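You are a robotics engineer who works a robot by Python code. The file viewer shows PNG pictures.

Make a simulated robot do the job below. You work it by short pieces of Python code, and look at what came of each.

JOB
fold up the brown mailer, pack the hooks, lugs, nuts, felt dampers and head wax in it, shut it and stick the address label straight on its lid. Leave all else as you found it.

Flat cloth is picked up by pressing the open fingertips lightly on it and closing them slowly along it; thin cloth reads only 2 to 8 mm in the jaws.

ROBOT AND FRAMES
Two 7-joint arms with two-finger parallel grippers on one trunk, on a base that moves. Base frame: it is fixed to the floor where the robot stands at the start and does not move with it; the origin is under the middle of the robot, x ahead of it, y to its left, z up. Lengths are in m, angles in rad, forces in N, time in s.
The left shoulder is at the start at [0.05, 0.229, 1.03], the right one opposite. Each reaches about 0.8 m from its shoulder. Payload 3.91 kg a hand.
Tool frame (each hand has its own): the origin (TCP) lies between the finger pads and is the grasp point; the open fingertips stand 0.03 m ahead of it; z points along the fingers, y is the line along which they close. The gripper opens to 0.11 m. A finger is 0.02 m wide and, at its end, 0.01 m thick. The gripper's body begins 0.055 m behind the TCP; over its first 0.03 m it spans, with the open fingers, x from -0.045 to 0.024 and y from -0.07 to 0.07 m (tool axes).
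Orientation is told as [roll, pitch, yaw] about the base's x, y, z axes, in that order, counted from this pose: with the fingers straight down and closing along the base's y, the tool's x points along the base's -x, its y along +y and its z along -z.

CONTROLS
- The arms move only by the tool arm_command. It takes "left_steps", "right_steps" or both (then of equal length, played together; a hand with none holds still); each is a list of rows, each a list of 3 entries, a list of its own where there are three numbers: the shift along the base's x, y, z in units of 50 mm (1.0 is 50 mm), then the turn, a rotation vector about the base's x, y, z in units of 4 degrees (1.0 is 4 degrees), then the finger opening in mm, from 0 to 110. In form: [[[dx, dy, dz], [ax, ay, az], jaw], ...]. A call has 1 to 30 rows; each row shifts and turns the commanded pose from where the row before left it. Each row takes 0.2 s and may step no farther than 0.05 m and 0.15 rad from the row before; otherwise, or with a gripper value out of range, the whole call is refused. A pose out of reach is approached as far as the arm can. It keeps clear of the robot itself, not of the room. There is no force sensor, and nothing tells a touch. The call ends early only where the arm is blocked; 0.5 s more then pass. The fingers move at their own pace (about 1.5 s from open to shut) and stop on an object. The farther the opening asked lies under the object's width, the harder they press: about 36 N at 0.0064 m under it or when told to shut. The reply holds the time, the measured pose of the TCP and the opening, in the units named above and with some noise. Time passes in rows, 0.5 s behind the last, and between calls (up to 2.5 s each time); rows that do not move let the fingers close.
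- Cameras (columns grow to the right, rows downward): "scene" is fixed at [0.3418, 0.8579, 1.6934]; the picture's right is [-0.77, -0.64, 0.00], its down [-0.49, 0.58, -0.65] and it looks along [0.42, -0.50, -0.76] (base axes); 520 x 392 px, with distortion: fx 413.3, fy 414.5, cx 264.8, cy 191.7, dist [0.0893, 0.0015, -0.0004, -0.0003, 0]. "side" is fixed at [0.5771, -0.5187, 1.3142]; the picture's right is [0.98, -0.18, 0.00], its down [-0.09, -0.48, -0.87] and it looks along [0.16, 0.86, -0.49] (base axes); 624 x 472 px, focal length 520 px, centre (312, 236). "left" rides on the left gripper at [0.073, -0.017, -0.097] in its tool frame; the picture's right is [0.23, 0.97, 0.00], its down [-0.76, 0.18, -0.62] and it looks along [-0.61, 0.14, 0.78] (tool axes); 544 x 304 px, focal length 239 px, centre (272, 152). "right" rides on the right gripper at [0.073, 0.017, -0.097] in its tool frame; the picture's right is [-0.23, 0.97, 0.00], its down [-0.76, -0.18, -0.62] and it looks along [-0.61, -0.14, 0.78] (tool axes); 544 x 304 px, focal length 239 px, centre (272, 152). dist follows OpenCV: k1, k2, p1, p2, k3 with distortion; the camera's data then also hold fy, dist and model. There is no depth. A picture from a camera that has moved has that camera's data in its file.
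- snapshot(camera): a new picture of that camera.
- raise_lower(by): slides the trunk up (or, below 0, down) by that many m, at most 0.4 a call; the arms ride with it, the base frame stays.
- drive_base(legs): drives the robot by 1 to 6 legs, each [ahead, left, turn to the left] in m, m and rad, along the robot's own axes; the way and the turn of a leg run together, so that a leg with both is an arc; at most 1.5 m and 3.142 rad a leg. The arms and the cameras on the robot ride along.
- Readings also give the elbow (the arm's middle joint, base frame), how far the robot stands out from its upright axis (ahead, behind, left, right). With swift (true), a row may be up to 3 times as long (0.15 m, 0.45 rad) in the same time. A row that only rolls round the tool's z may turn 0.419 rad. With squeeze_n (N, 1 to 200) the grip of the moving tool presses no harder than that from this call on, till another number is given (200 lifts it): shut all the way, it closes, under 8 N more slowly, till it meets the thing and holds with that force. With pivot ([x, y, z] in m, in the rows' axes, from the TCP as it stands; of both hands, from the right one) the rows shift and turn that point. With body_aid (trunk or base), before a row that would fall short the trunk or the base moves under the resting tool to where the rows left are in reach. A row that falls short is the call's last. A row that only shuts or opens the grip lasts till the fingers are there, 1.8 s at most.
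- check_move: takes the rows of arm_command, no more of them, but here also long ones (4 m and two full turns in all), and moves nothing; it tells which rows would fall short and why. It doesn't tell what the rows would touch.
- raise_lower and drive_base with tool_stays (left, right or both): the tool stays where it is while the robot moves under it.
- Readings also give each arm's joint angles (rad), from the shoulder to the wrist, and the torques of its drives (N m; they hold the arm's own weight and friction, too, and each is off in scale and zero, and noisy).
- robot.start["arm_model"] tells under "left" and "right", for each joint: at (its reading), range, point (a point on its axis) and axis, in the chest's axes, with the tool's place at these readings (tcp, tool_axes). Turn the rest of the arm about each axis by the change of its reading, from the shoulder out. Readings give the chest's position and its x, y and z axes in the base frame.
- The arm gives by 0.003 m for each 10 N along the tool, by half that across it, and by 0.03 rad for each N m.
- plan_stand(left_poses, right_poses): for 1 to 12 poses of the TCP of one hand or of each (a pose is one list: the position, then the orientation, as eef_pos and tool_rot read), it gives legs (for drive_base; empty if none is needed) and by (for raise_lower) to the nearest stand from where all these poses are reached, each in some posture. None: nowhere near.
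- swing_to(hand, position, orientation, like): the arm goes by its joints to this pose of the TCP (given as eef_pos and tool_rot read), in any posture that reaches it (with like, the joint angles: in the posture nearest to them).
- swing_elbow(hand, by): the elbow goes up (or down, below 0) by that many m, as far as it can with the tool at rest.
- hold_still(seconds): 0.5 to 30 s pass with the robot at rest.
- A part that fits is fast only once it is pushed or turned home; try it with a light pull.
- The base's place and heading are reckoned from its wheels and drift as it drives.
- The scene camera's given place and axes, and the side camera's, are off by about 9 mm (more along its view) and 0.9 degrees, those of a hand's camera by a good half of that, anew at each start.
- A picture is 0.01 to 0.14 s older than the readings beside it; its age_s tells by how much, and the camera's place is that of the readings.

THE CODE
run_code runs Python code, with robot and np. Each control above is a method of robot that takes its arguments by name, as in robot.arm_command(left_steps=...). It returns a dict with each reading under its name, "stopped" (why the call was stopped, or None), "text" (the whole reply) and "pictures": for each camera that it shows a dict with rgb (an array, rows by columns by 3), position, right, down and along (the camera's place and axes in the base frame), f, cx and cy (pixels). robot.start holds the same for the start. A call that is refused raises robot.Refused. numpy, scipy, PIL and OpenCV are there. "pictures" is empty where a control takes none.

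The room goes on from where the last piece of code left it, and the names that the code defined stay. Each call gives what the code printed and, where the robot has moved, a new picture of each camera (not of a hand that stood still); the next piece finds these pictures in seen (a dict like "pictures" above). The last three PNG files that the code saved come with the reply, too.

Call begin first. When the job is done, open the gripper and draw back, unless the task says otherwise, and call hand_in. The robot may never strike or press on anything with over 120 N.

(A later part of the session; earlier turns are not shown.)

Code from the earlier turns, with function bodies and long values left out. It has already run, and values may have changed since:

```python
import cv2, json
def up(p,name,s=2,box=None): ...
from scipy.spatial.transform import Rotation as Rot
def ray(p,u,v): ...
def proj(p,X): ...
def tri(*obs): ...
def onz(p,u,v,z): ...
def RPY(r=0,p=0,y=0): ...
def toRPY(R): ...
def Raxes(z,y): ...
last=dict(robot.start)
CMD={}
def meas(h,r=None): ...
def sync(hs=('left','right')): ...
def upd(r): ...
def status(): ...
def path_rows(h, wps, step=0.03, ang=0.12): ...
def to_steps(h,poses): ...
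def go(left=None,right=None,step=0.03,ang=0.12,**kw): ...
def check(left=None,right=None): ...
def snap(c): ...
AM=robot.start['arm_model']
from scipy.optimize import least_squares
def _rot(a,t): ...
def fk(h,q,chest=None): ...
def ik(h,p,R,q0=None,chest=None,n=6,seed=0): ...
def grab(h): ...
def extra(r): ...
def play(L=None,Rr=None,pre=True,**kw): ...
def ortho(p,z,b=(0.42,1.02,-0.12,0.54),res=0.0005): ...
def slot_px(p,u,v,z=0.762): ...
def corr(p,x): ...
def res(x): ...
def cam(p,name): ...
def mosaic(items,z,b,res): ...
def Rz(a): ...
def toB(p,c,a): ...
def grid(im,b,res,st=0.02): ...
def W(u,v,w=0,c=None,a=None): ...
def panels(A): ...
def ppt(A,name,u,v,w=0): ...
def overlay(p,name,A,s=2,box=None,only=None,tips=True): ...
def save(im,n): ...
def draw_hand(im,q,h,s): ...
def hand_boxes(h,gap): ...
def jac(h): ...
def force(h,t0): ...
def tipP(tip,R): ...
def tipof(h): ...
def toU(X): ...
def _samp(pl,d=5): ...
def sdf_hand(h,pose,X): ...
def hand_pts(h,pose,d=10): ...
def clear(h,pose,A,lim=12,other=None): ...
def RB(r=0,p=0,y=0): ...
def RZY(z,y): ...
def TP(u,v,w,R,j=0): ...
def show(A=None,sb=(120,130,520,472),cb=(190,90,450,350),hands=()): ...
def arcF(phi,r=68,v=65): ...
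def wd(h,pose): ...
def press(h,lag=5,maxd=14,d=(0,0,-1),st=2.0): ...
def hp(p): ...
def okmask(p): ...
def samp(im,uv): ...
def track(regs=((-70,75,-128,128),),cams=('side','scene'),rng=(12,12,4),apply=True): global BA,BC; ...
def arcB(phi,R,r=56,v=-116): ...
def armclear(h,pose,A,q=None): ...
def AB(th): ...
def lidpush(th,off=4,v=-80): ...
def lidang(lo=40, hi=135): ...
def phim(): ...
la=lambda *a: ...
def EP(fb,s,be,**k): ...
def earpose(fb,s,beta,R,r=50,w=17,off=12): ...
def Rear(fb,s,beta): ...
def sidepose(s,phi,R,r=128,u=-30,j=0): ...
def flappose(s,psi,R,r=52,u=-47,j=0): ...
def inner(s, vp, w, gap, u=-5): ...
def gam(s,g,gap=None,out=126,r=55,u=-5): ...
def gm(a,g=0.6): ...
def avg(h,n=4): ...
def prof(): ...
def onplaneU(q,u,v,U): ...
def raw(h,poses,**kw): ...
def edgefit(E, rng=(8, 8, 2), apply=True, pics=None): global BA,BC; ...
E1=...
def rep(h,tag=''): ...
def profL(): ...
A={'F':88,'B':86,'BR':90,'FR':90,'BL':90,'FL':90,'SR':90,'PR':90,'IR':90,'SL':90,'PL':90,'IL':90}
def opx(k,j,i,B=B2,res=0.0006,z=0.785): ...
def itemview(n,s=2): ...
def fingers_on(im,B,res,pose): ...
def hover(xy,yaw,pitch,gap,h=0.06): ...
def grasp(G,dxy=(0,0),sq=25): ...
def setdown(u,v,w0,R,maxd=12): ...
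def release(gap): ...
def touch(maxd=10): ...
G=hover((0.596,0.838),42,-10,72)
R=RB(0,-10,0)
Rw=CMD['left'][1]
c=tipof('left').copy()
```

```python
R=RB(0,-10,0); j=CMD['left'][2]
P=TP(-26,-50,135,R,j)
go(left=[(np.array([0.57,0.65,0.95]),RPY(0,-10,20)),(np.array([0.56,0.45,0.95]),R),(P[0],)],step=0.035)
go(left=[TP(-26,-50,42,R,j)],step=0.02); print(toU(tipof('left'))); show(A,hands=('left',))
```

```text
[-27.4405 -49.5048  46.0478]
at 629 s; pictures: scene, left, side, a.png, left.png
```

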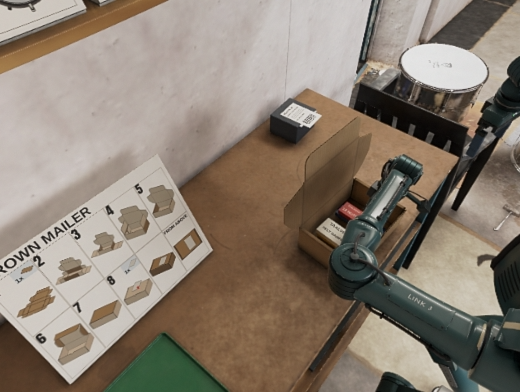

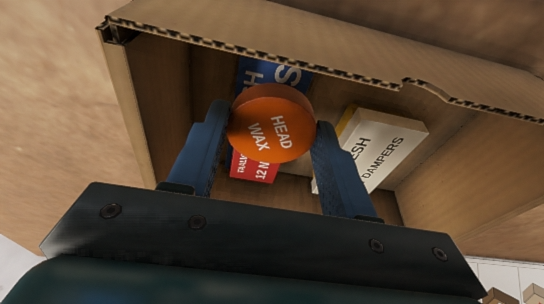

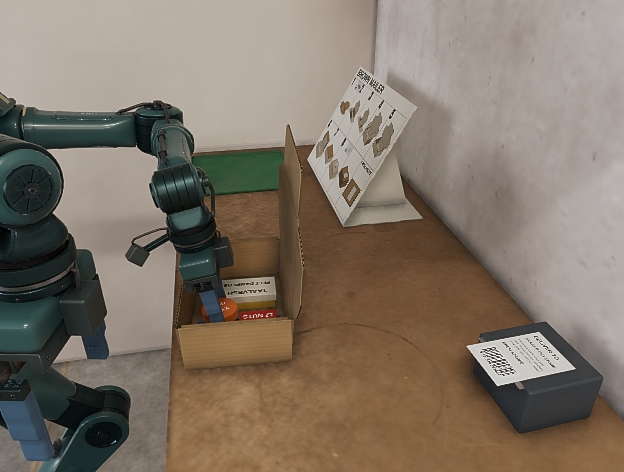

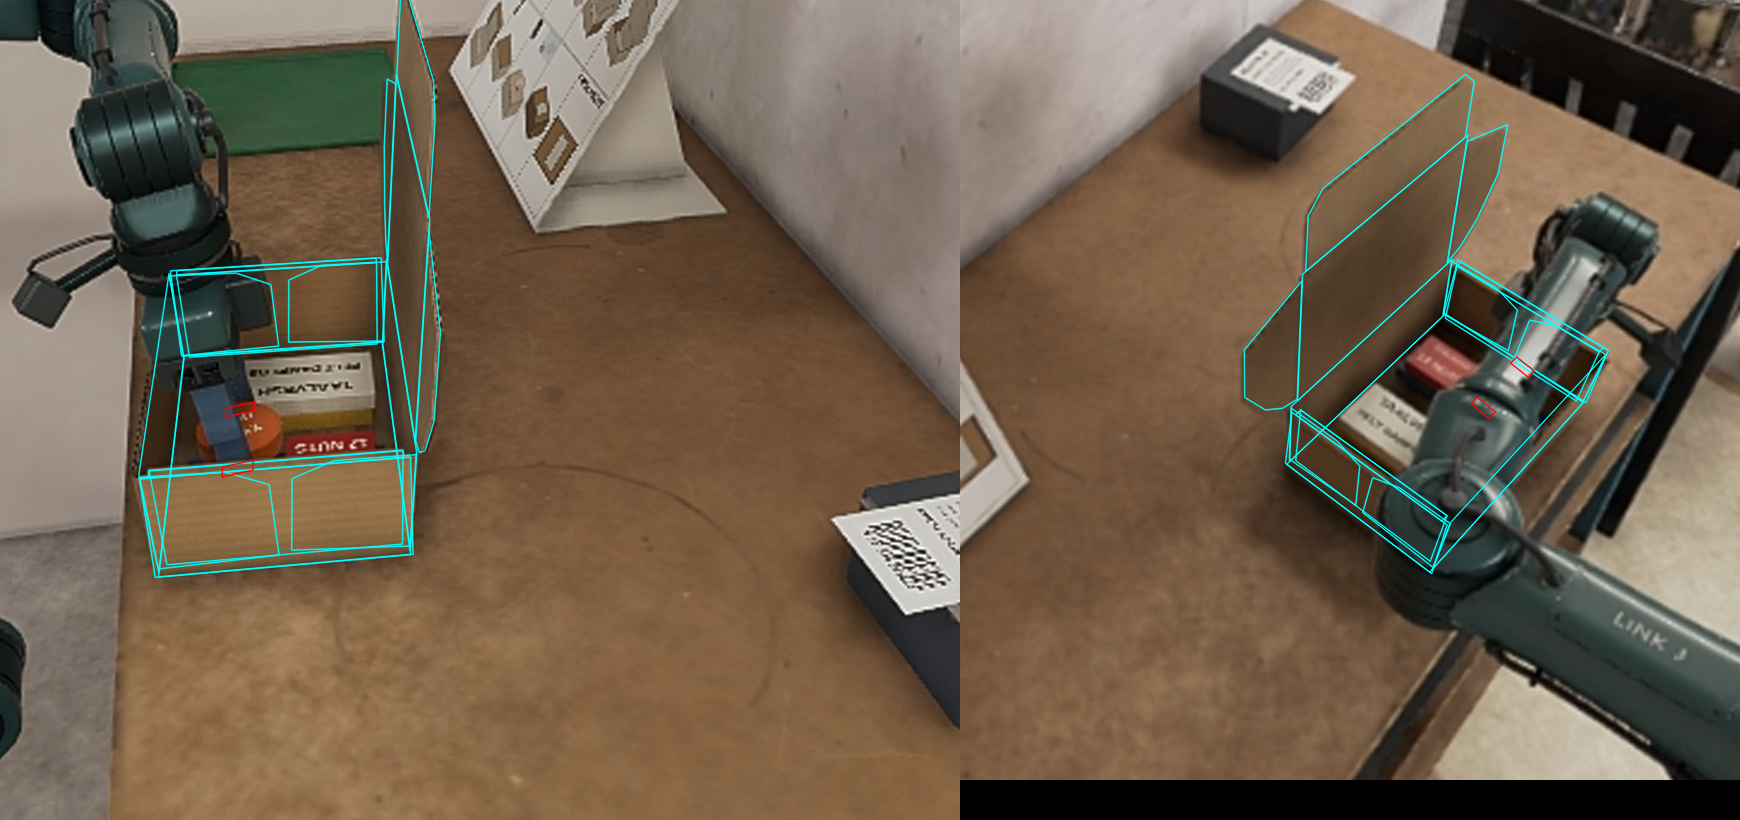

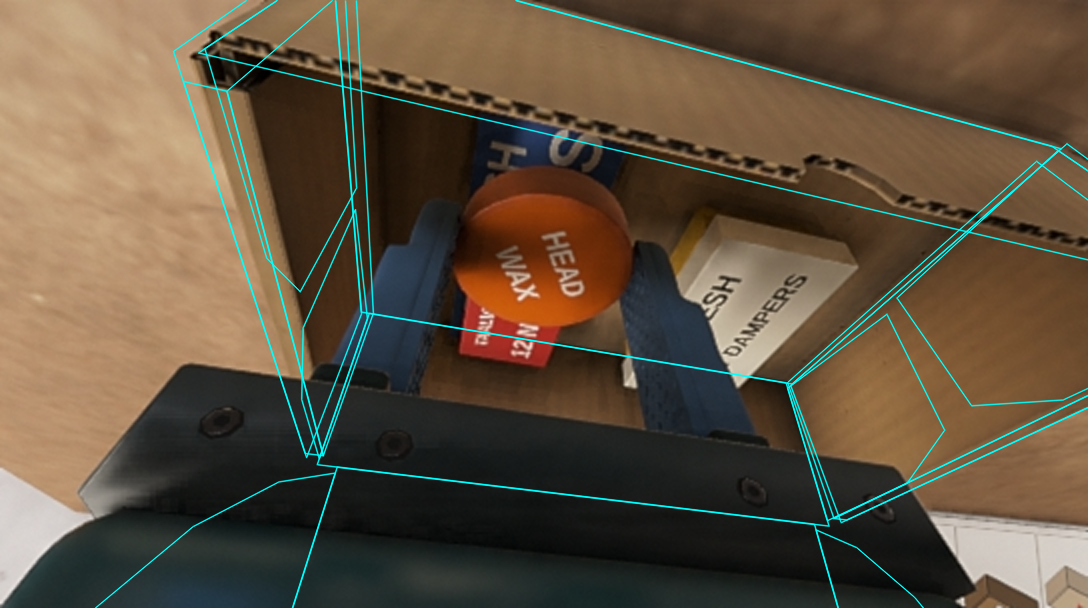

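```python
go(left=[TP(-26,-51,23,R,j)],step=0.006); print(toU(tipof('left')))
if touch(12):
    release(62); show(A,hands=('left',)); status()
```

```text
[-27.8241 -49.8256  25.7478]
 tip [-26.7 -48.9  24.1] lag 2.7 [ 0.7 -0.3 -0.9]
 tip [-26.3 -49.8  23.3] lag 3.3 [ 1.3  0.2 -1.3]
 tip [-27.2 -50.1  21.3] lag 2.8 [ 0.9 -0.1 -1.3]
 tip [-26.  -49.6  18.5] lag 1.6 [ 0.8  0.3 -1.2]
 tip [-26.1 -49.6  18.5] lag 3.0 [ 0.3  0.5 -2.6]
left pos [0.536  0.1455 0.9606] rpy [  0.  -10.   -2.9] gap 0.0615 err mm [-0.2  1.5  1.9] q [ 1.68  0.09 -1.34  1.57  1.5  -1.78  1.42] elb [0.4639, 0.4363, 1.079]
right pos [ 0.4197 -0.1508  0.9781] rpy [ -0.5  -0.2 -12.5] gap 0.1097 err mm [-0.3 -0.8 -1.9] q [ 1.86  1.45 -1.39  2.19 -1.26  1.94 -2.12] elb [0.214, -0.3357, 1.0565]
t 636.5 base [0.1073, 0.1981, 0.006] chest [0.1072, 0.1974, 1.0371]
at 636 s; pictures: scene, left, side, a.png, left.png
```

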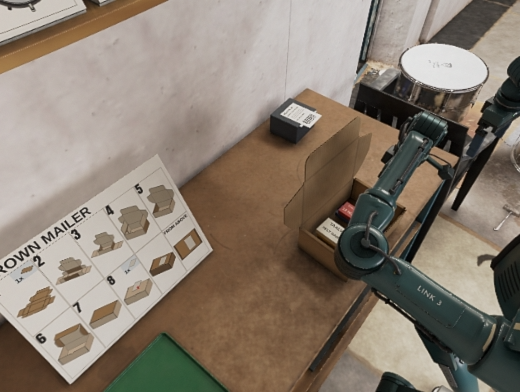

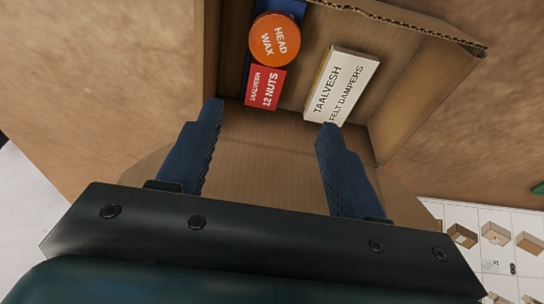

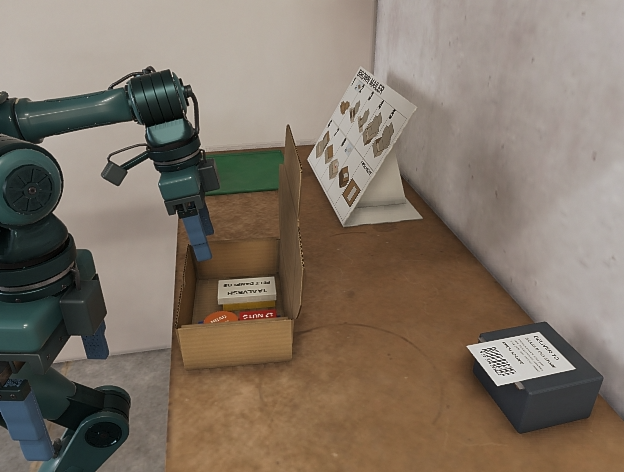

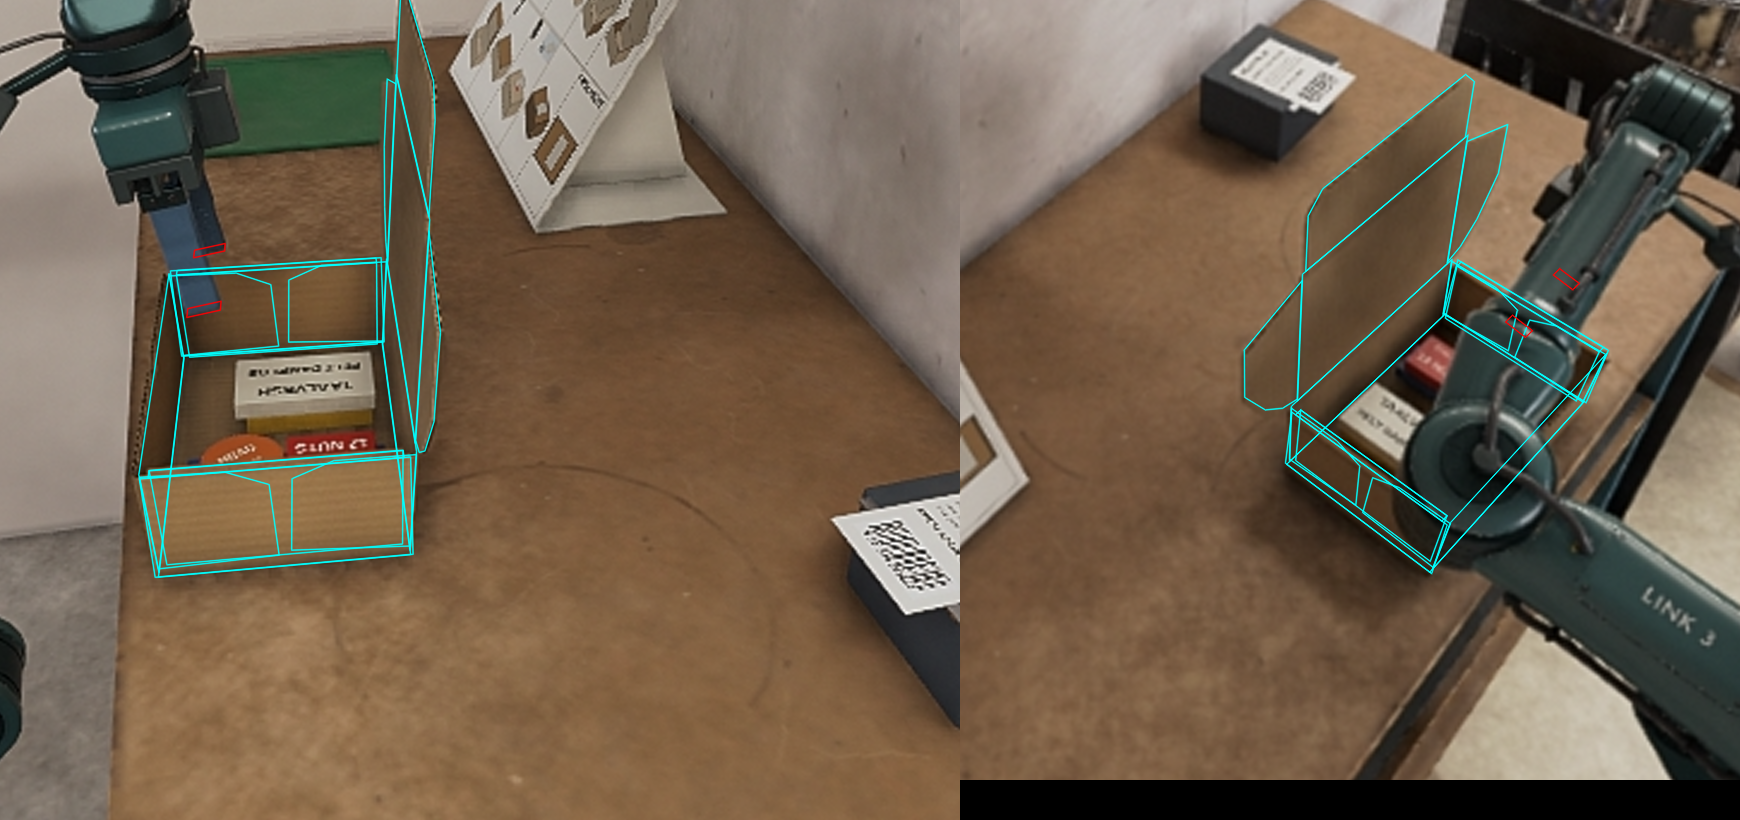

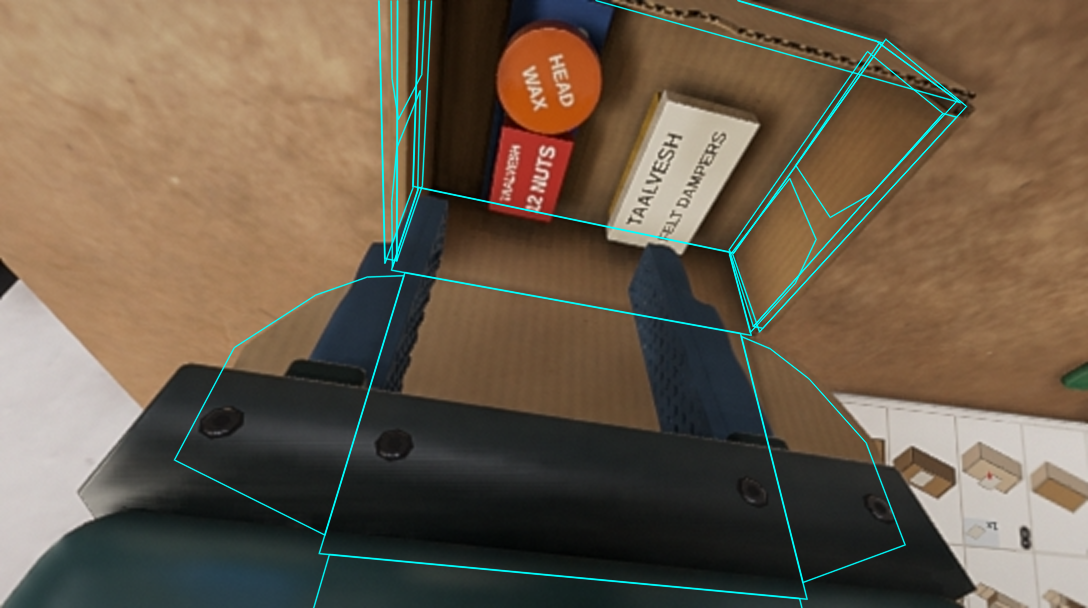

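```python
for k,(M,pl) in panels(A).items():
    if k in('lid','tuck','WL','WR','F','B','IL','SL'): print(k,np.round(pl,1).tolist())
Rc=RPY(0,-25,0)
go(left=[(np.array([0.56,0.42,0.97]),RPY(0,-20,0),110),(np.array([0.68,0.62,0.99]),RPY(0,-5,0),110)],step=0.04)
p=avg('left',3); save(cv2.resize(p['rgb'][::-1,::-1],None,fx=3,fy=3,interpolation=cv2.INTER_CUBIC),'a.png')
```

```text
F [[-157, -120], [-79, -120], [-79, 120], [-157, 120]]
B [[78.5, -120.0], [157.5, -120.0], [157.5, 120.0], [78.5, 120.0]]
lid [[157.5, -112.0], [312.0, -112.0], [312.0, 112.0], [157.5, 112.0]]
tuck [[312, -108], [370, -108], [386, -92], [386, 92], [370, 108], [312, 108]]
WL [[160, 112], [166, 132], [185, 155], [225, 181], [282, 181], [305, 112]]
SL [[-81, 124], [80, 124], [80, 202], [-81, 202]]
IL [[-76, 209], [76, 209], [74, 284], [-74, 284]]
WR [[160, -112], [166, -132], [185, -155], [225, -181], [282, -181], [305, -112]]
at 640 s; pictures: scene, left, side, a.png
```

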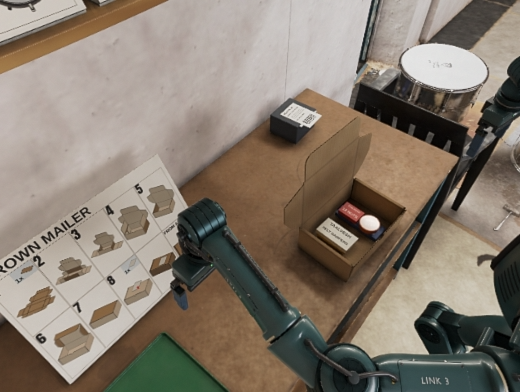

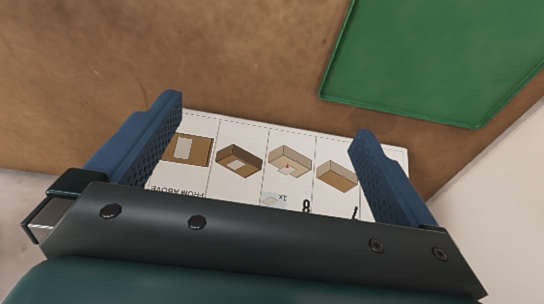

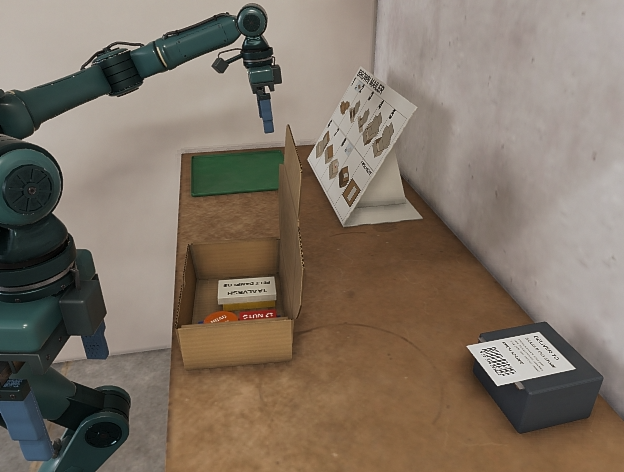

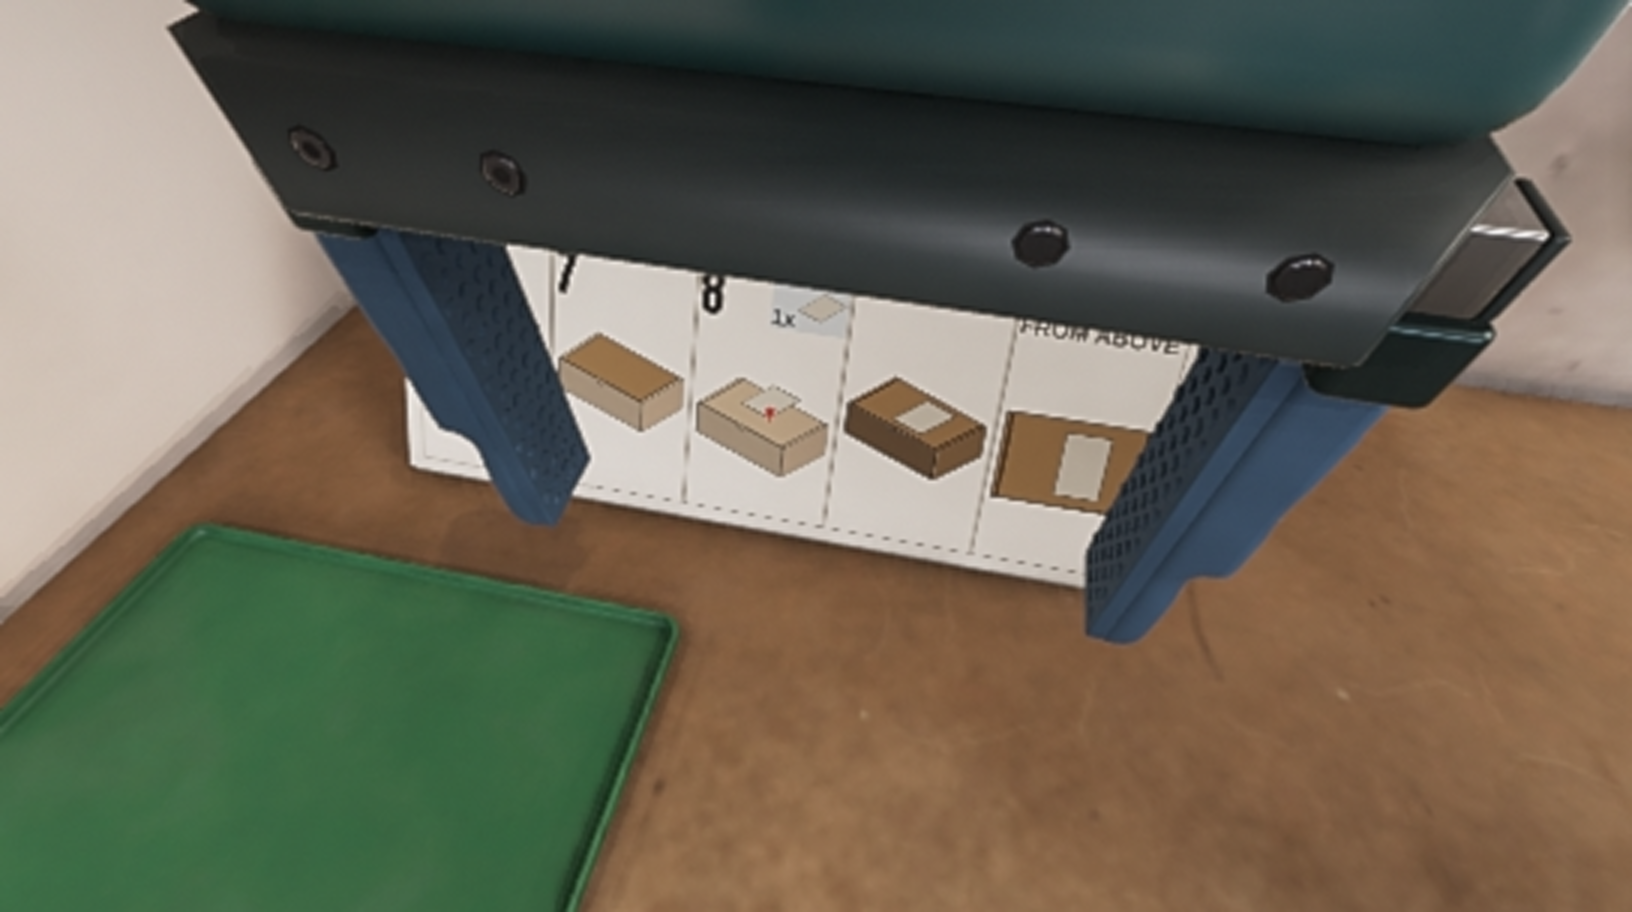

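```python
def pl_pose(A,name,lu,lv,zloc,flip,jaw,w=0):
    M=panels(A)[name][0]; tip=(M@np.array([lu,lv,w,1.]))[:3]
    R=RZY(M[:3,:3]@np.array(zloc,float),flip*M[:3,2]); return TP(*tip,R,jaw)
def wingpose(h,A,lu,r,beta,flip,jaw,back=0):
    s=1 if h=='left' else -1; b=np.radians(beta); z=-np.array([np.sin(b),s*np.cos(b),0])
    return pl_pose(A,'WL' if s>0 else 'WR',lu-back*z[0],s*(112+r)-back*z[1],z,flip,jaw)
def AA(**k): d=dict(A); d.update(k); return d
print(np.round(AM['left']['range'],2).tolist()); print(np.round(AM['right']['range'],2).tolist())
def seqik(h,poses,q0=None,chest=None):
    q=q0; out=[]
    for i,P in enumerate(poses):
        e,q=ik(h,P[0],P[1],q0=q,chest=chest,n=1); out.append((e,q))
    return out
for h in ('left','right'):
  for flip in (1,-1):
    S=[wingpose(h,AA(WL=t,WR=t),268,52,60,flip,0) for t in (0,30,60,95)]+[wingpose(h,AA(WL=95,WR=95,lid=f),268,52,60,flip,0) for f in (20,35,50)]
    print(h,flip,'cam up' if S[3][1][2,0]>0 else 'cam down',[wd(h,P) for P in S])
    q0=[1.7,0.5,-1.5,1.4,1.4,-1.5,0] if h=='left' else [1.7,0.5,-1.5,1.4,-1.4,1.5,-1.5]
    e,q=ik(h,S[0][0],S[0][1],q0=q0,n=8)
    for e,q in seqik(h,S,q): print('   %.4f'%e,q.round(2))
```

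```text
[[-1.15, 2.97], [-0.4, 2.57], [-2.57, 2.57], [0.03, 2.51], [-2.86, 2.86], [-2.01, 2.01], [-3.0, 3.0]]
[[-1.15, 2.97], [-0.4, 2.57], [-2.57, 2.57], [0.03, 2.51], [-2.86, 2.86], [-2.01, 2.01], [-3.0, 3.0]]
left 1 cam up [0.554, 0.474, 0.417, 0.413, 0.307, 0.254, 0.245]
   0.0000 [ 1.62  0.53 -1.28  1.    1.94 -1.69  2.1 ]
   0.0078 [ 1.6   0.73 -1.27  1.46  1.8  -1.45  2.78]
   0.0251 [ 2.51  0.46 -2.57  1.68  2.57 -0.74  3.  ]
   0.1361 [ 2.44  0.4  -2.57  1.59  2.84 -0.7   3.  ]
   0.1398 [ 2.19  0.75 -2.57  2.31  2.86  0.79  2.58]
   0.0901 [ 1.78  0.77 -2.32  2.48  2.86  1.42  2.18]
   0.0000 [ 1.03  0.65 -1.54  2.45  2.86  1.77  1.55]
left -1 cam down [0.554, 0.474, 0.417, 0.413, 0.307, 0.254, 0.245]
   0.0000 [ 1.66  0.54 -1.35  1.    2.   -1.66 -1.06]
   0.0000 [ 1.62  0.75 -1.29  1.5   1.8  -1.44 -0.31]
   0.0000 [ 1.79  0.77 -1.49  1.77  1.6  -1.33  0.46]
   0.0000 [ 1.86  0.54 -1.56  1.79  1.41 -1.55  1.27]
   0.0001 [ 1.74  0.65 -1.56  2.22  0.94 -1.58  1.6 ]
   0.0008 [ 1.52  0.65 -1.61  2.42  0.44 -1.72  1.73]
   0.0058 [ 1.23  0.67 -1.72  2.45 -0.2  -1.76  1.71]
right 1 cam down [0.526, 0.448, 0.396, 0.401, 0.299, 0.25, 0.244]
   0.0000 [ 2.26 -0.23  2.56  1.2  -2.08 -1.55 -2.03]
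   0.0048 [ 2.46 -0.4   2.57  1.61 -1.92 -1.29 -1.75]
   0.0635 [ 2.51 -0.4   2.57  1.68 -1.9  -1.23 -1.35]
   0.1284 [ 2.43 -0.4   2.57  1.42 -2.13 -1.28 -0.5 ]
   0.1567 [ 2.6  -0.4   2.57  2.25 -1.29 -1.15 -1.71]
   0.1558 [ 2.42 -0.4   2.57  2.51 -0.82 -1.5  -2.26]
   0.1572 [ 2.08 -0.4   2.57  2.51 -0.5  -1.9  -2.47]
right -1 cam up [0.526, 0.448, 0.396, 0.401, 0.299, 0.25, 0.244]
   0.0000 [ 2.16  0.57 -2.32  1.2  -0.45  1.28 -1.22]
   0.0005 [ 2.28  0.75 -2.24  1.62 -0.83  0.99 -0.4 ]
   0.0004 [ 2.54  0.57 -2.47  1.87 -1.02  0.75  0.42]
   0.0002 [ 2.58  0.25 -2.47  1.84 -1.11  0.86  1.28]
   0.0005 [ 2.73  0.09 -2.56  2.25 -1.85  0.69  2.2 ]
   0.0000 [ 2.61 -0.06 -2.54  2.43 -2.32  1.06  2.8 ]
   0.0001 [ 2.24 -0.15 -2.55  2.45 -2.5   1.66  3.  ]
at 640 s; pictures: none, as the robot has not moved
```

```python
def ik2(h,P,q0,chest=None,elb=None):
    m=AM[h]; lo,hi=np.array(m['range']).T; q0=np.clip(q0,lo+.01,hi-.01)
    def f(q):
        a,b,J,_=fk(h,q,chest); return np.r_[a-P[0],0.2*Rot.from_matrix(b@P[1].T).as_rotvec(),0.002*(q[2]+1.5),0.0005*(q-q0)]
    s=least_squares(f,q0,bounds=(lo,hi),max_nfev=80); return np.linalg.norm(s.fun[:6]),s.x
def seq2(h,S,q,chest=None):
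    for P in S:
        e,q=ik2(h,P,np.array(q,float),chest); print('   %.4f'%e,q.round(2),'elb',fk(h,q,chest)[2][3].round(2))
    return q
```

```text
at 640 s; pictures: none, as the robot has not moved
```

```python
def tuckpose(Ad,r,v,flip,jaw,g=0,back=0):
    # hand from the right side; g = tilt toward the tip edge
    z=np.array([-np.sin(np.radians(g)),np.cos(np.radians(g)),0])
    return pl_pose(Ad,'tuck',312+r-back*z[0],v-back*z[1],z,flip,jaw)
ch=np.array(last['chest position'])+[0,0,0.13]
def wseq(h,beta,flip,lu=262,r=48): return [wingpose(h,AA(WL=t,WR=t),lu,r,beta,flip,0) for t in (0,30,60,96)]+[wingpose(h,AA(WL=96,WR=96,lid=f),lu,r,beta,flip,0) for f in (20,40,55)]
print('left'); seq2('left',wseq('left',78,-1),[1.7,.5,-1.5,1.2,1.5,-1.6,-1],ch)
print('right flipped'); q=seq2('right',wseq('right',78,1),[1.7,.5,-1.5,1.2,1.8,-1.6,-0.8],ch)
for fl in (1,-1):
    print('tuck',fl); S=[tuckpose(AA(lid=52,tuck=t),48,-86,fl,0) for t in (0,35,70,100)]+[tuckpose(AA(lid=72,tuck=100),48,-86,fl,0)]
    seq2('right',S,q,ch); print(); seq2('right',S,[1.7,.8,-1.5,1.6,-.5,1.6,0],ch)
print('right cam up'); seq2('right',wseq('right',60,-1,268,52),[1.7,.5,-1.5,1.2,-1.2,1.6,-0.8],ch);
```

```text
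left
   0.0000 [ 1.52  0.47 -1.49  1.1   1.72 -1.54 -1.  ] elb [0.44 0.55 1.15]
   0.0000 [ 1.52  0.59 -1.5   1.39  1.63 -1.45 -0.3 ] elb [0.43 0.58 1.15]
   0.0000 [ 1.52  0.59 -1.5   1.55  1.51 -1.46  0.39] elb [0.42 0.58 1.15]
   0.0000 [ 1.52  0.47 -1.5   1.56  1.4  -1.56  1.14] elb [0.44 0.55 1.15]
   0.0000 [ 1.38  0.62 -1.51  2.01  0.93 -1.5   1.45] elb [0.42 0.59 1.12]
   0.0000 [ 1.07  0.67 -1.53  2.23  0.26 -1.56  1.6 ] elb [0.38 0.6  1.05]
   0.0000 [ 0.77  0.68 -1.53  2.21 -0.3  -1.5   1.63] elb [0.33 0.61 0.98]
right flipped
   0.0000 [ 1.52  0.59 -1.51  1.25  1.72 -1.51 -0.86] elb [ 0.43 -0.19  1.15]
   0.0000 [ 1.52  0.68 -1.5   1.5   1.62 -1.44 -0.17] elb [ 0.41 -0.21  1.15]
   0.0000 [ 1.52  0.66 -1.5   1.64  1.49 -1.46  0.52] elb [ 0.41 -0.2   1.15]
   0.0000 [ 1.52  0.52 -1.5   1.63  1.39 -1.58  1.26] elb [ 0.44 -0.17  1.15]
   0.0000 [ 1.38  0.63 -1.51  2.05  0.92 -1.57  1.57] elb [ 0.41 -0.2   1.12]
   0.0000 [ 1.06  0.64 -1.53  2.25  0.25 -1.68  1.69] elb [ 0.38 -0.2   1.04]
   0.0000 [ 0.75  0.63 -1.54  2.22 -0.33 -1.65  1.67] elb [ 0.34 -0.2   0.97]
tuck 1
   0.0000 [ 0.96  1.1  -1.44  1.86 -0.05  0.78  0.27] elb [ 0.29 -0.3   1.08]
   0.0000 [ 0.91  1.09 -1.48  1.84 -0.02  0.78 -0.44] elb [ 0.28 -0.3   1.07]
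   0.0000 [ 0.87  1.04 -1.48  1.75 -0.02  0.82 -1.1 ] elb [ 0.29 -0.29  1.06]
   0.0000 [ 0.86  0.98 -1.48  1.64 -0.02  0.87 -1.63] elb [ 0.3  -0.28  1.05]
   0.0000 [ 0.76  0.92 -1.49  1.53 -0.02  0.92 -2.09] elb [ 0.3  -0.26  1.02]

   0.0000 [ 1.02  1.11 -1.52  1.86  0.    0.77  0.22] elb [ 0.29 -0.3   1.09]
   0.0000 [ 0.92  1.09 -1.49  1.84 -0.01  0.78 -0.44] elb [ 0.29 -0.3   1.07]
   0.0000 [ 0.87  1.04 -1.48  1.75 -0.02  0.82 -1.1 ] elb [ 0.29 -0.29  1.06]
   0.0000 [ 0.86  0.98 -1.48  1.64 -0.02  0.87 -1.63] elb [ 0.3  -0.28  1.05]
   0.0000 [ 0.76  0.92 -1.49  1.53 -0.02  0.92 -2.09] elb [ 0.3  -0.26  1.02]
tuck -1
   0.0000 [ 0.69  1.06 -1.1   1.86  2.86 -0.8   0.46] elb [ 0.27 -0.29  1.04]
   0.0000 [ 0.62  1.05 -1.1   1.84  2.86 -0.8  -0.23] elb [ 0.26 -0.29  1.03]
   0.0000 [ 0.6   1.   -1.12  1.75  2.86 -0.84 -0.9 ] elb [ 0.27 -0.28  1.02]
   0.0000 [ 0.62  0.94 -1.14  1.64  2.86 -0.89 -1.44] elb [ 0.28 -0.27  1.01]
   0.0000 [ 0.54  0.88 -1.16  1.53  2.86 -0.94 -1.91] elb [ 0.27 -0.26  0.99]

   0.0000 [ 0.95  1.1  -1.43  1.86 -0.06  0.78 -2.87] elb [ 0.29 -0.3   1.08]
   0.0001 [ 0.22  0.83 -0.52  1.84 -0.76  0.97 -3.  ] elb [ 0.22 -0.25  0.96]
   0.0538 [ 0.1   0.07  0.19  1.9  -1.57  1.7  -3.  ] elb [ 0.21 -0.06  0.86]
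   0.0000 [ 1.16  0.96 -1.89  1.64 -2.86 -0.89 -1.86] elb [ 0.33 -0.27  1.08]
   0.0000 [ 1.03  0.9  -1.87  1.53 -2.86 -0.94 -2.3 ] elb [ 0.33 -0.26  1.05]
right cam up
   0.0000 [ 1.48  0.72 -1.5   1.26 -1.16  1.34 -1.03] elb [ 0.4  -0.22  1.15]
   0.0000 [ 1.48  0.89 -1.5   1.69 -1.47  1.1  -0.22] elb [ 0.37 -0.26  1.15]
   0.0000 [ 1.47  0.86 -1.5   1.93 -1.88  1.19  0.66] elb [ 0.37 -0.25  1.15]
   0.0000 [ 1.47  0.58 -1.5   1.91 -2.09  1.57  1.47] elb [ 0.43 -0.18  1.14]
   0.0000 [ 1.23  0.62 -1.52  2.22 -2.69  1.7   1.68] elb [ 0.41 -0.19  1.08]
   0.0001 [ 1.69  0.23 -2.42  2.25 -2.86  1.76  2.56] elb [ 0.46 -0.09  1.19]
   0.0181 [ 1.55 -0.01 -2.57  2.09 -2.86  2.01  2.79] elb [ 0.47 -0.02  1.14]
at 640 s; pictures: none, as the robot has not moved
```

```python
go(left=[(np.array([0.58,0.50,1.0]),RPY(0,-10,-40),110)],step=0.04)
upd(robot.raise_lower(by=0.13)); sync(); status()
Pf=(np.array([0.52,-0.20,1.14]),RPY(0,-10,80),110)
e,qf=ik2('right',Pf,np.array([1.7,1.,-1.5,1.6,1.7,-1.6,-0.8])); print(e,qf.round(2))
q0=np.array(last['right_joint angles'])
for t in np.linspace(0,1,9):
    p_,R_,J_,_=fk('right',q0+(qf-q0)*t); print(p_.round(3),R_[:,2].round(2),clear('right',(p_,R_,110),A,lim=60))
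```

```text
left pos [0.579  0.5008 1.1326] rpy [ -0.3 -10.  -40.1] gap 0.1102 err mm [0. 0. 0.] q [ 1.74  1.02 -1.29  1.67  1.72 -1.8  -0.01] elb [0.3298, 0.6833, 1.2012]
right pos [ 0.4184 -0.1499  1.1084] rpy [ -0.5  -0.2 -12.5] gap 0.1097 err mm [0. 0. 0.] q [ 1.9   1.45 -1.42  2.18 -1.25  1.94 -2.12] elb [0.2138, -0.3383, 1.1856]
t 643.5 base [0.1074, 0.1981, 0.006] chest [0.1069, 0.1992, 1.1651]
4.901560983223662e-07 [ 1.93  1.29 -1.49  1.66  1.87 -1.89 -0.94]
[ 0.419 -0.149  1.109] [-0.   -0.01 -1.  ] []
[ 0.442 -0.046  1.15 ] [ 0.05  0.58 -0.81] []
[0.476 0.01  1.247] [ 0.16  0.93 -0.32] []
[ 0.537 -0.008  1.347] [0.41 0.89 0.19] []
[ 0.611 -0.085  1.39 ] [0.74 0.55 0.39] []
[ 0.668 -0.17   1.351] [0.97 0.15 0.17] []
[ 0.672 -0.22   1.258] [ 0.94 -0.05 -0.34] []
[ 0.616 -0.22   1.171] [ 0.59  0.01 -0.81] []
[ 0.52 -0.2   1.14] [ 0.03  0.17 -0.98] []
at 643 s; pictures: scene, right, left, side
```

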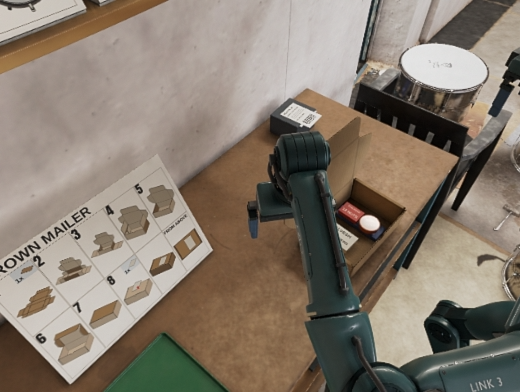

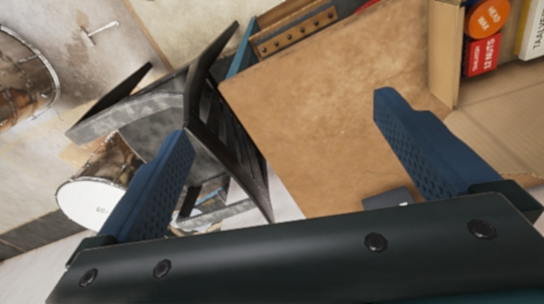

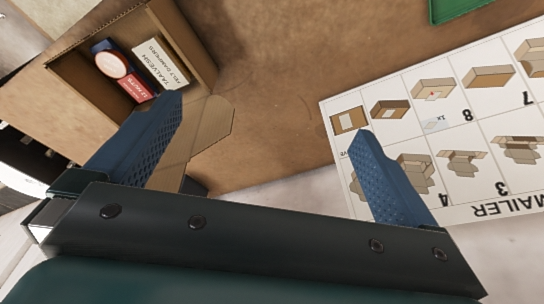

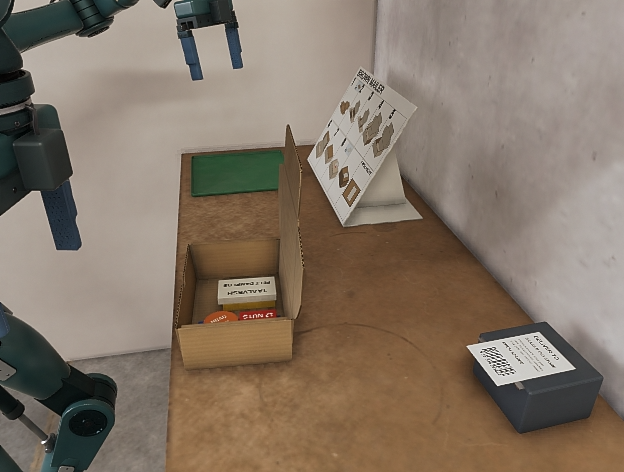

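```python
def rpy_of(R):
    return Rot.from_matrix(R@RPY(0,0,0).T).as_euler('xyz')
print(np.degrees(rpy_of(meas('left')[1])), np.degrees(last['left_tool_rot']) if 'left_tool_rot' in last else [k for k in last])
def swing(h,P,like):
    r=upd(robot.swing_to(hand=h,position=[float(x) for x in P[0]],orientation=[float(x) for x in rpy_of(P[1])],like=[float(x) for x in like]))
    print(r['stopped'],extra(r)); sync([h])
swing('right',Pf,qf); status()
```

```text
[ -0.2865 -10.0268 -40.107 ] [ -0.2865 -10.0268 -40.107 ]
None []
left pos [0.5812 0.501  1.1323] rpy [ -0.3 -10.1 -40.1] gap 0.1102 err mm [ 2.2  0.2 -0.3] q [ 1.73  1.03 -1.3   1.68  1.71 -1.79 -0.01] elb [0.3295, 0.6846, 1.2031]
right pos [ 0.5201 -0.2008  1.1403] rpy [ -0.1 -10.   79.8] gap 0.1097 err mm [0. 0. 0.] q [ 1.83  1.3  -1.38  1.67  1.85 -1.9  -0.92] elb [0.2555, -0.322, 1.1995]
t 649.0 base [0.1073, 0.1981, 0.006] chest [0.1074, 0.1989, 1.1683]
at 649 s; pictures: scene, right, side
```

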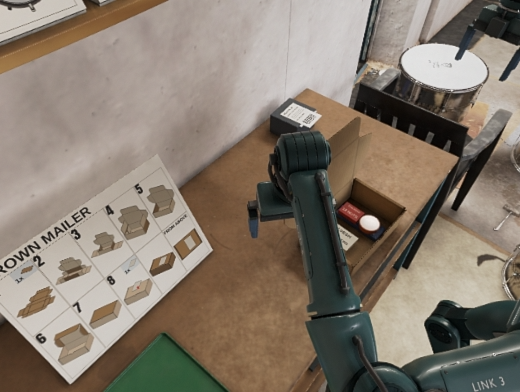

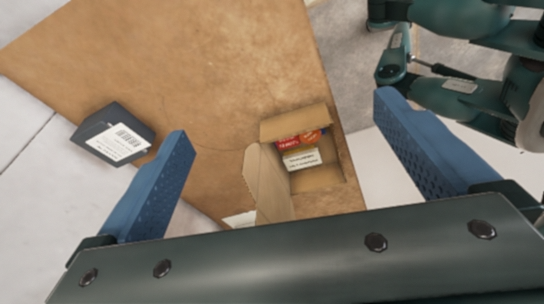

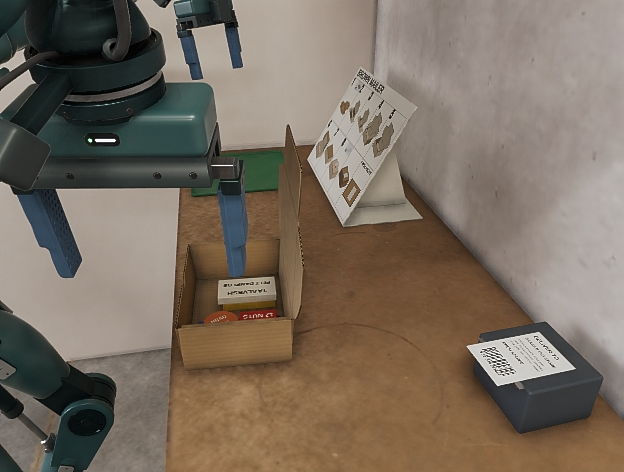

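```python
FL={'left':-1,'right':1}
def WP(h,Ad,j,back=0): return wingpose(h,Ad,262,48,78,FL[h],j,back)
for Ad in [AA(WL=t,WR=t) for t in (0,45,75,96)]+[AA(WL=96,WR=96,lid=f) for f in (30,55)]:
    print([ [c for c in clear(h,WP(h,Ad,20),Ad,lim=14,other=WP('left' if h=='right' else 'right',Ad,20)) if not c.startswith('W')] for h in ('left','right')])
go(left=[WP('left',A,36,130),WP('left',A,36,55)],right=[WP('right',A,36,130),WP('right',A,36,55)],step=0.03)
status(); show(A,hands=('left','right'))
```

```text
[[], []]
[[], []]
[[], []]
[[], []]
[[], []]
[[], []]
left pos [0.6889 0.3659 1.0276] rpy [ -4.1 -11.9 -92.4] gap 0.0358 err mm [ 2.5  0.3 -0.6] q [ 1.55  0.45 -1.35  1.03  1.66 -1.7  -1.02] elb [0.4451, 0.5467, 1.1647]
right pos [0.6682 0.0115 1.026 ] rpy [  4.4 -12.2  86.1] gap 0.0361 err mm [ 0.6  0.7 -2.2] q [ 1.62  0.6  -1.5   1.22  1.78 -1.6  -0.87] elb [0.427, -0.1842, 1.1819]
t 651.7 base [0.1073, 0.1981, 0.006] chest [0.1081, 0.1985, 1.1666]
at 652 s; pictures: scene, right, left, side, a.png, left.png, right.png
```

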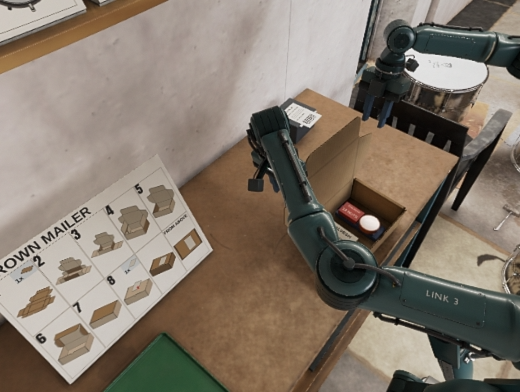

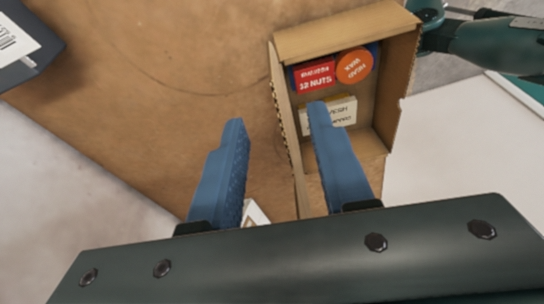

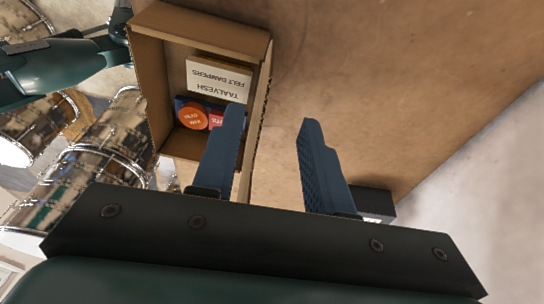

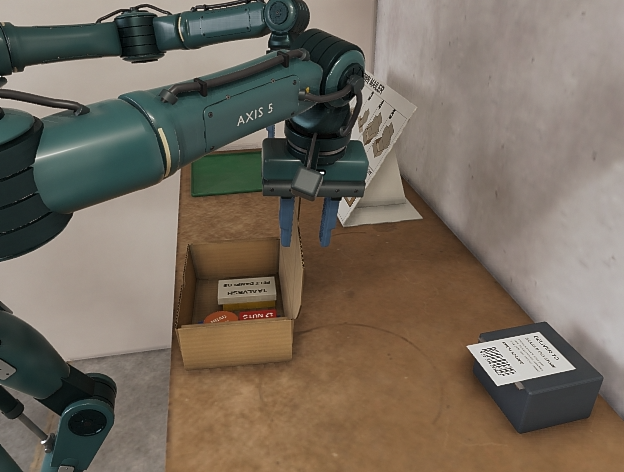

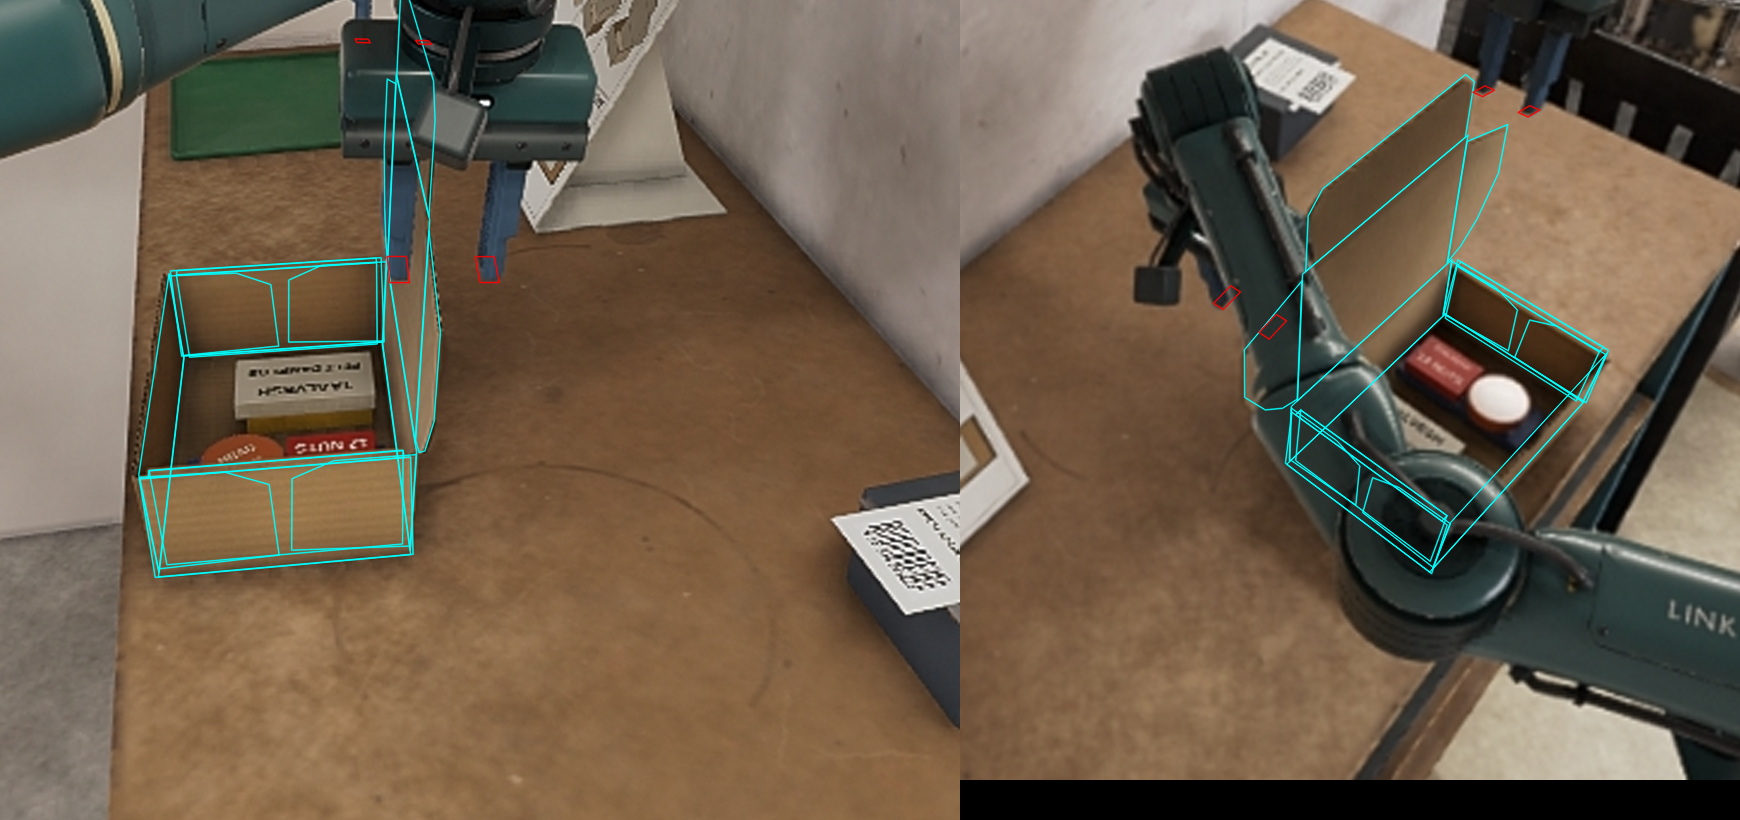

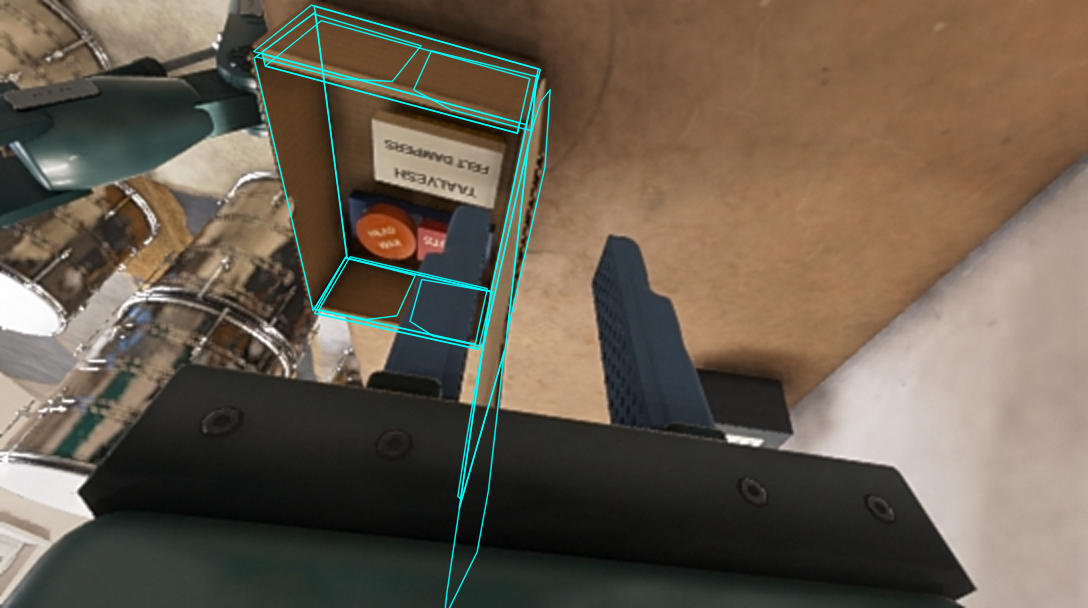

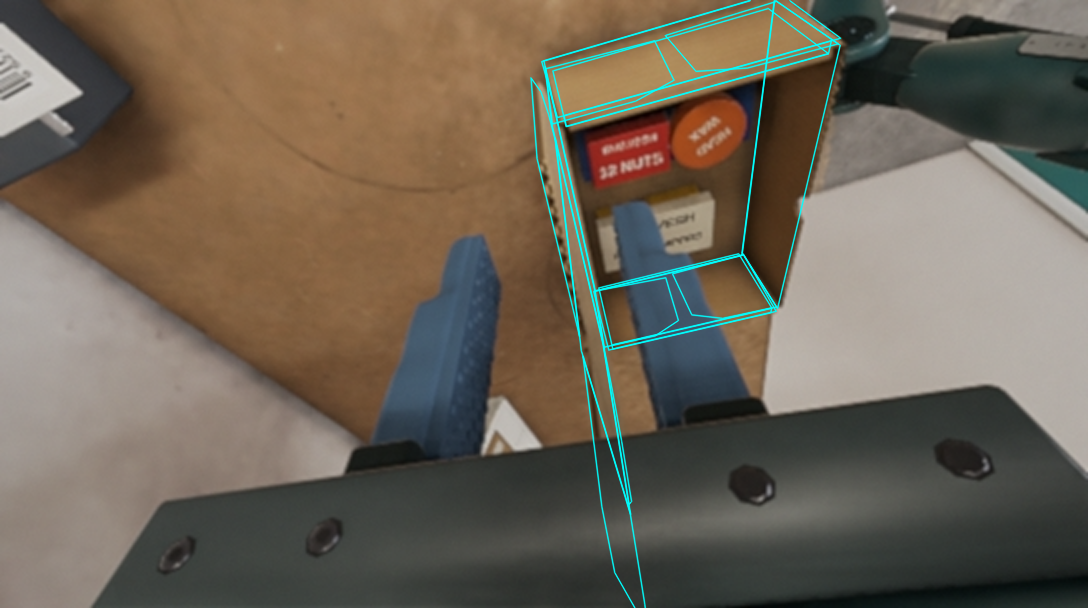

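```python
print(E1)
pl_,pr_=avg('left',3),avg('right',3)
def crop(p,n,box,s=5): return overlay(p,n,A,s,box,only=('SL','PL','SR','PR','WL','WR','lid','F'),tips=False)
a=crop(pl_,'left',(115,0,295,190)); b=crop(pr_,'right',(250,0,430,190)); save(np.hstack([a,b]),'a.png')
f=lambda p,box,s=5: cv2.resize(p['rgb'],None,fx=s,fy=s,interpolation=cv2.INTER_CUBIC)[box[1]*s:box[3]*s,box[0]*s:box[2]*s]
save(np.hstack([f(pl_,(115,0,295,190)),f(pr_,(250,0,430,190))]),'b.png')
```

```text
{'side': [((-81, -125, -2), (80, -125, -2)), ((-81, -125, 0), (-81, -125, 75)), ((80.5, -125, 0), (80.5, -125, 75)), ((-76, -116, 78), (76, -116, 78))], 'scene': [((-81, -120, -2), (-81, 120, -2)), ((-76, -125, 77), (76, -125, 77))]}
at 652 s; pictures: a.png, b.png
```

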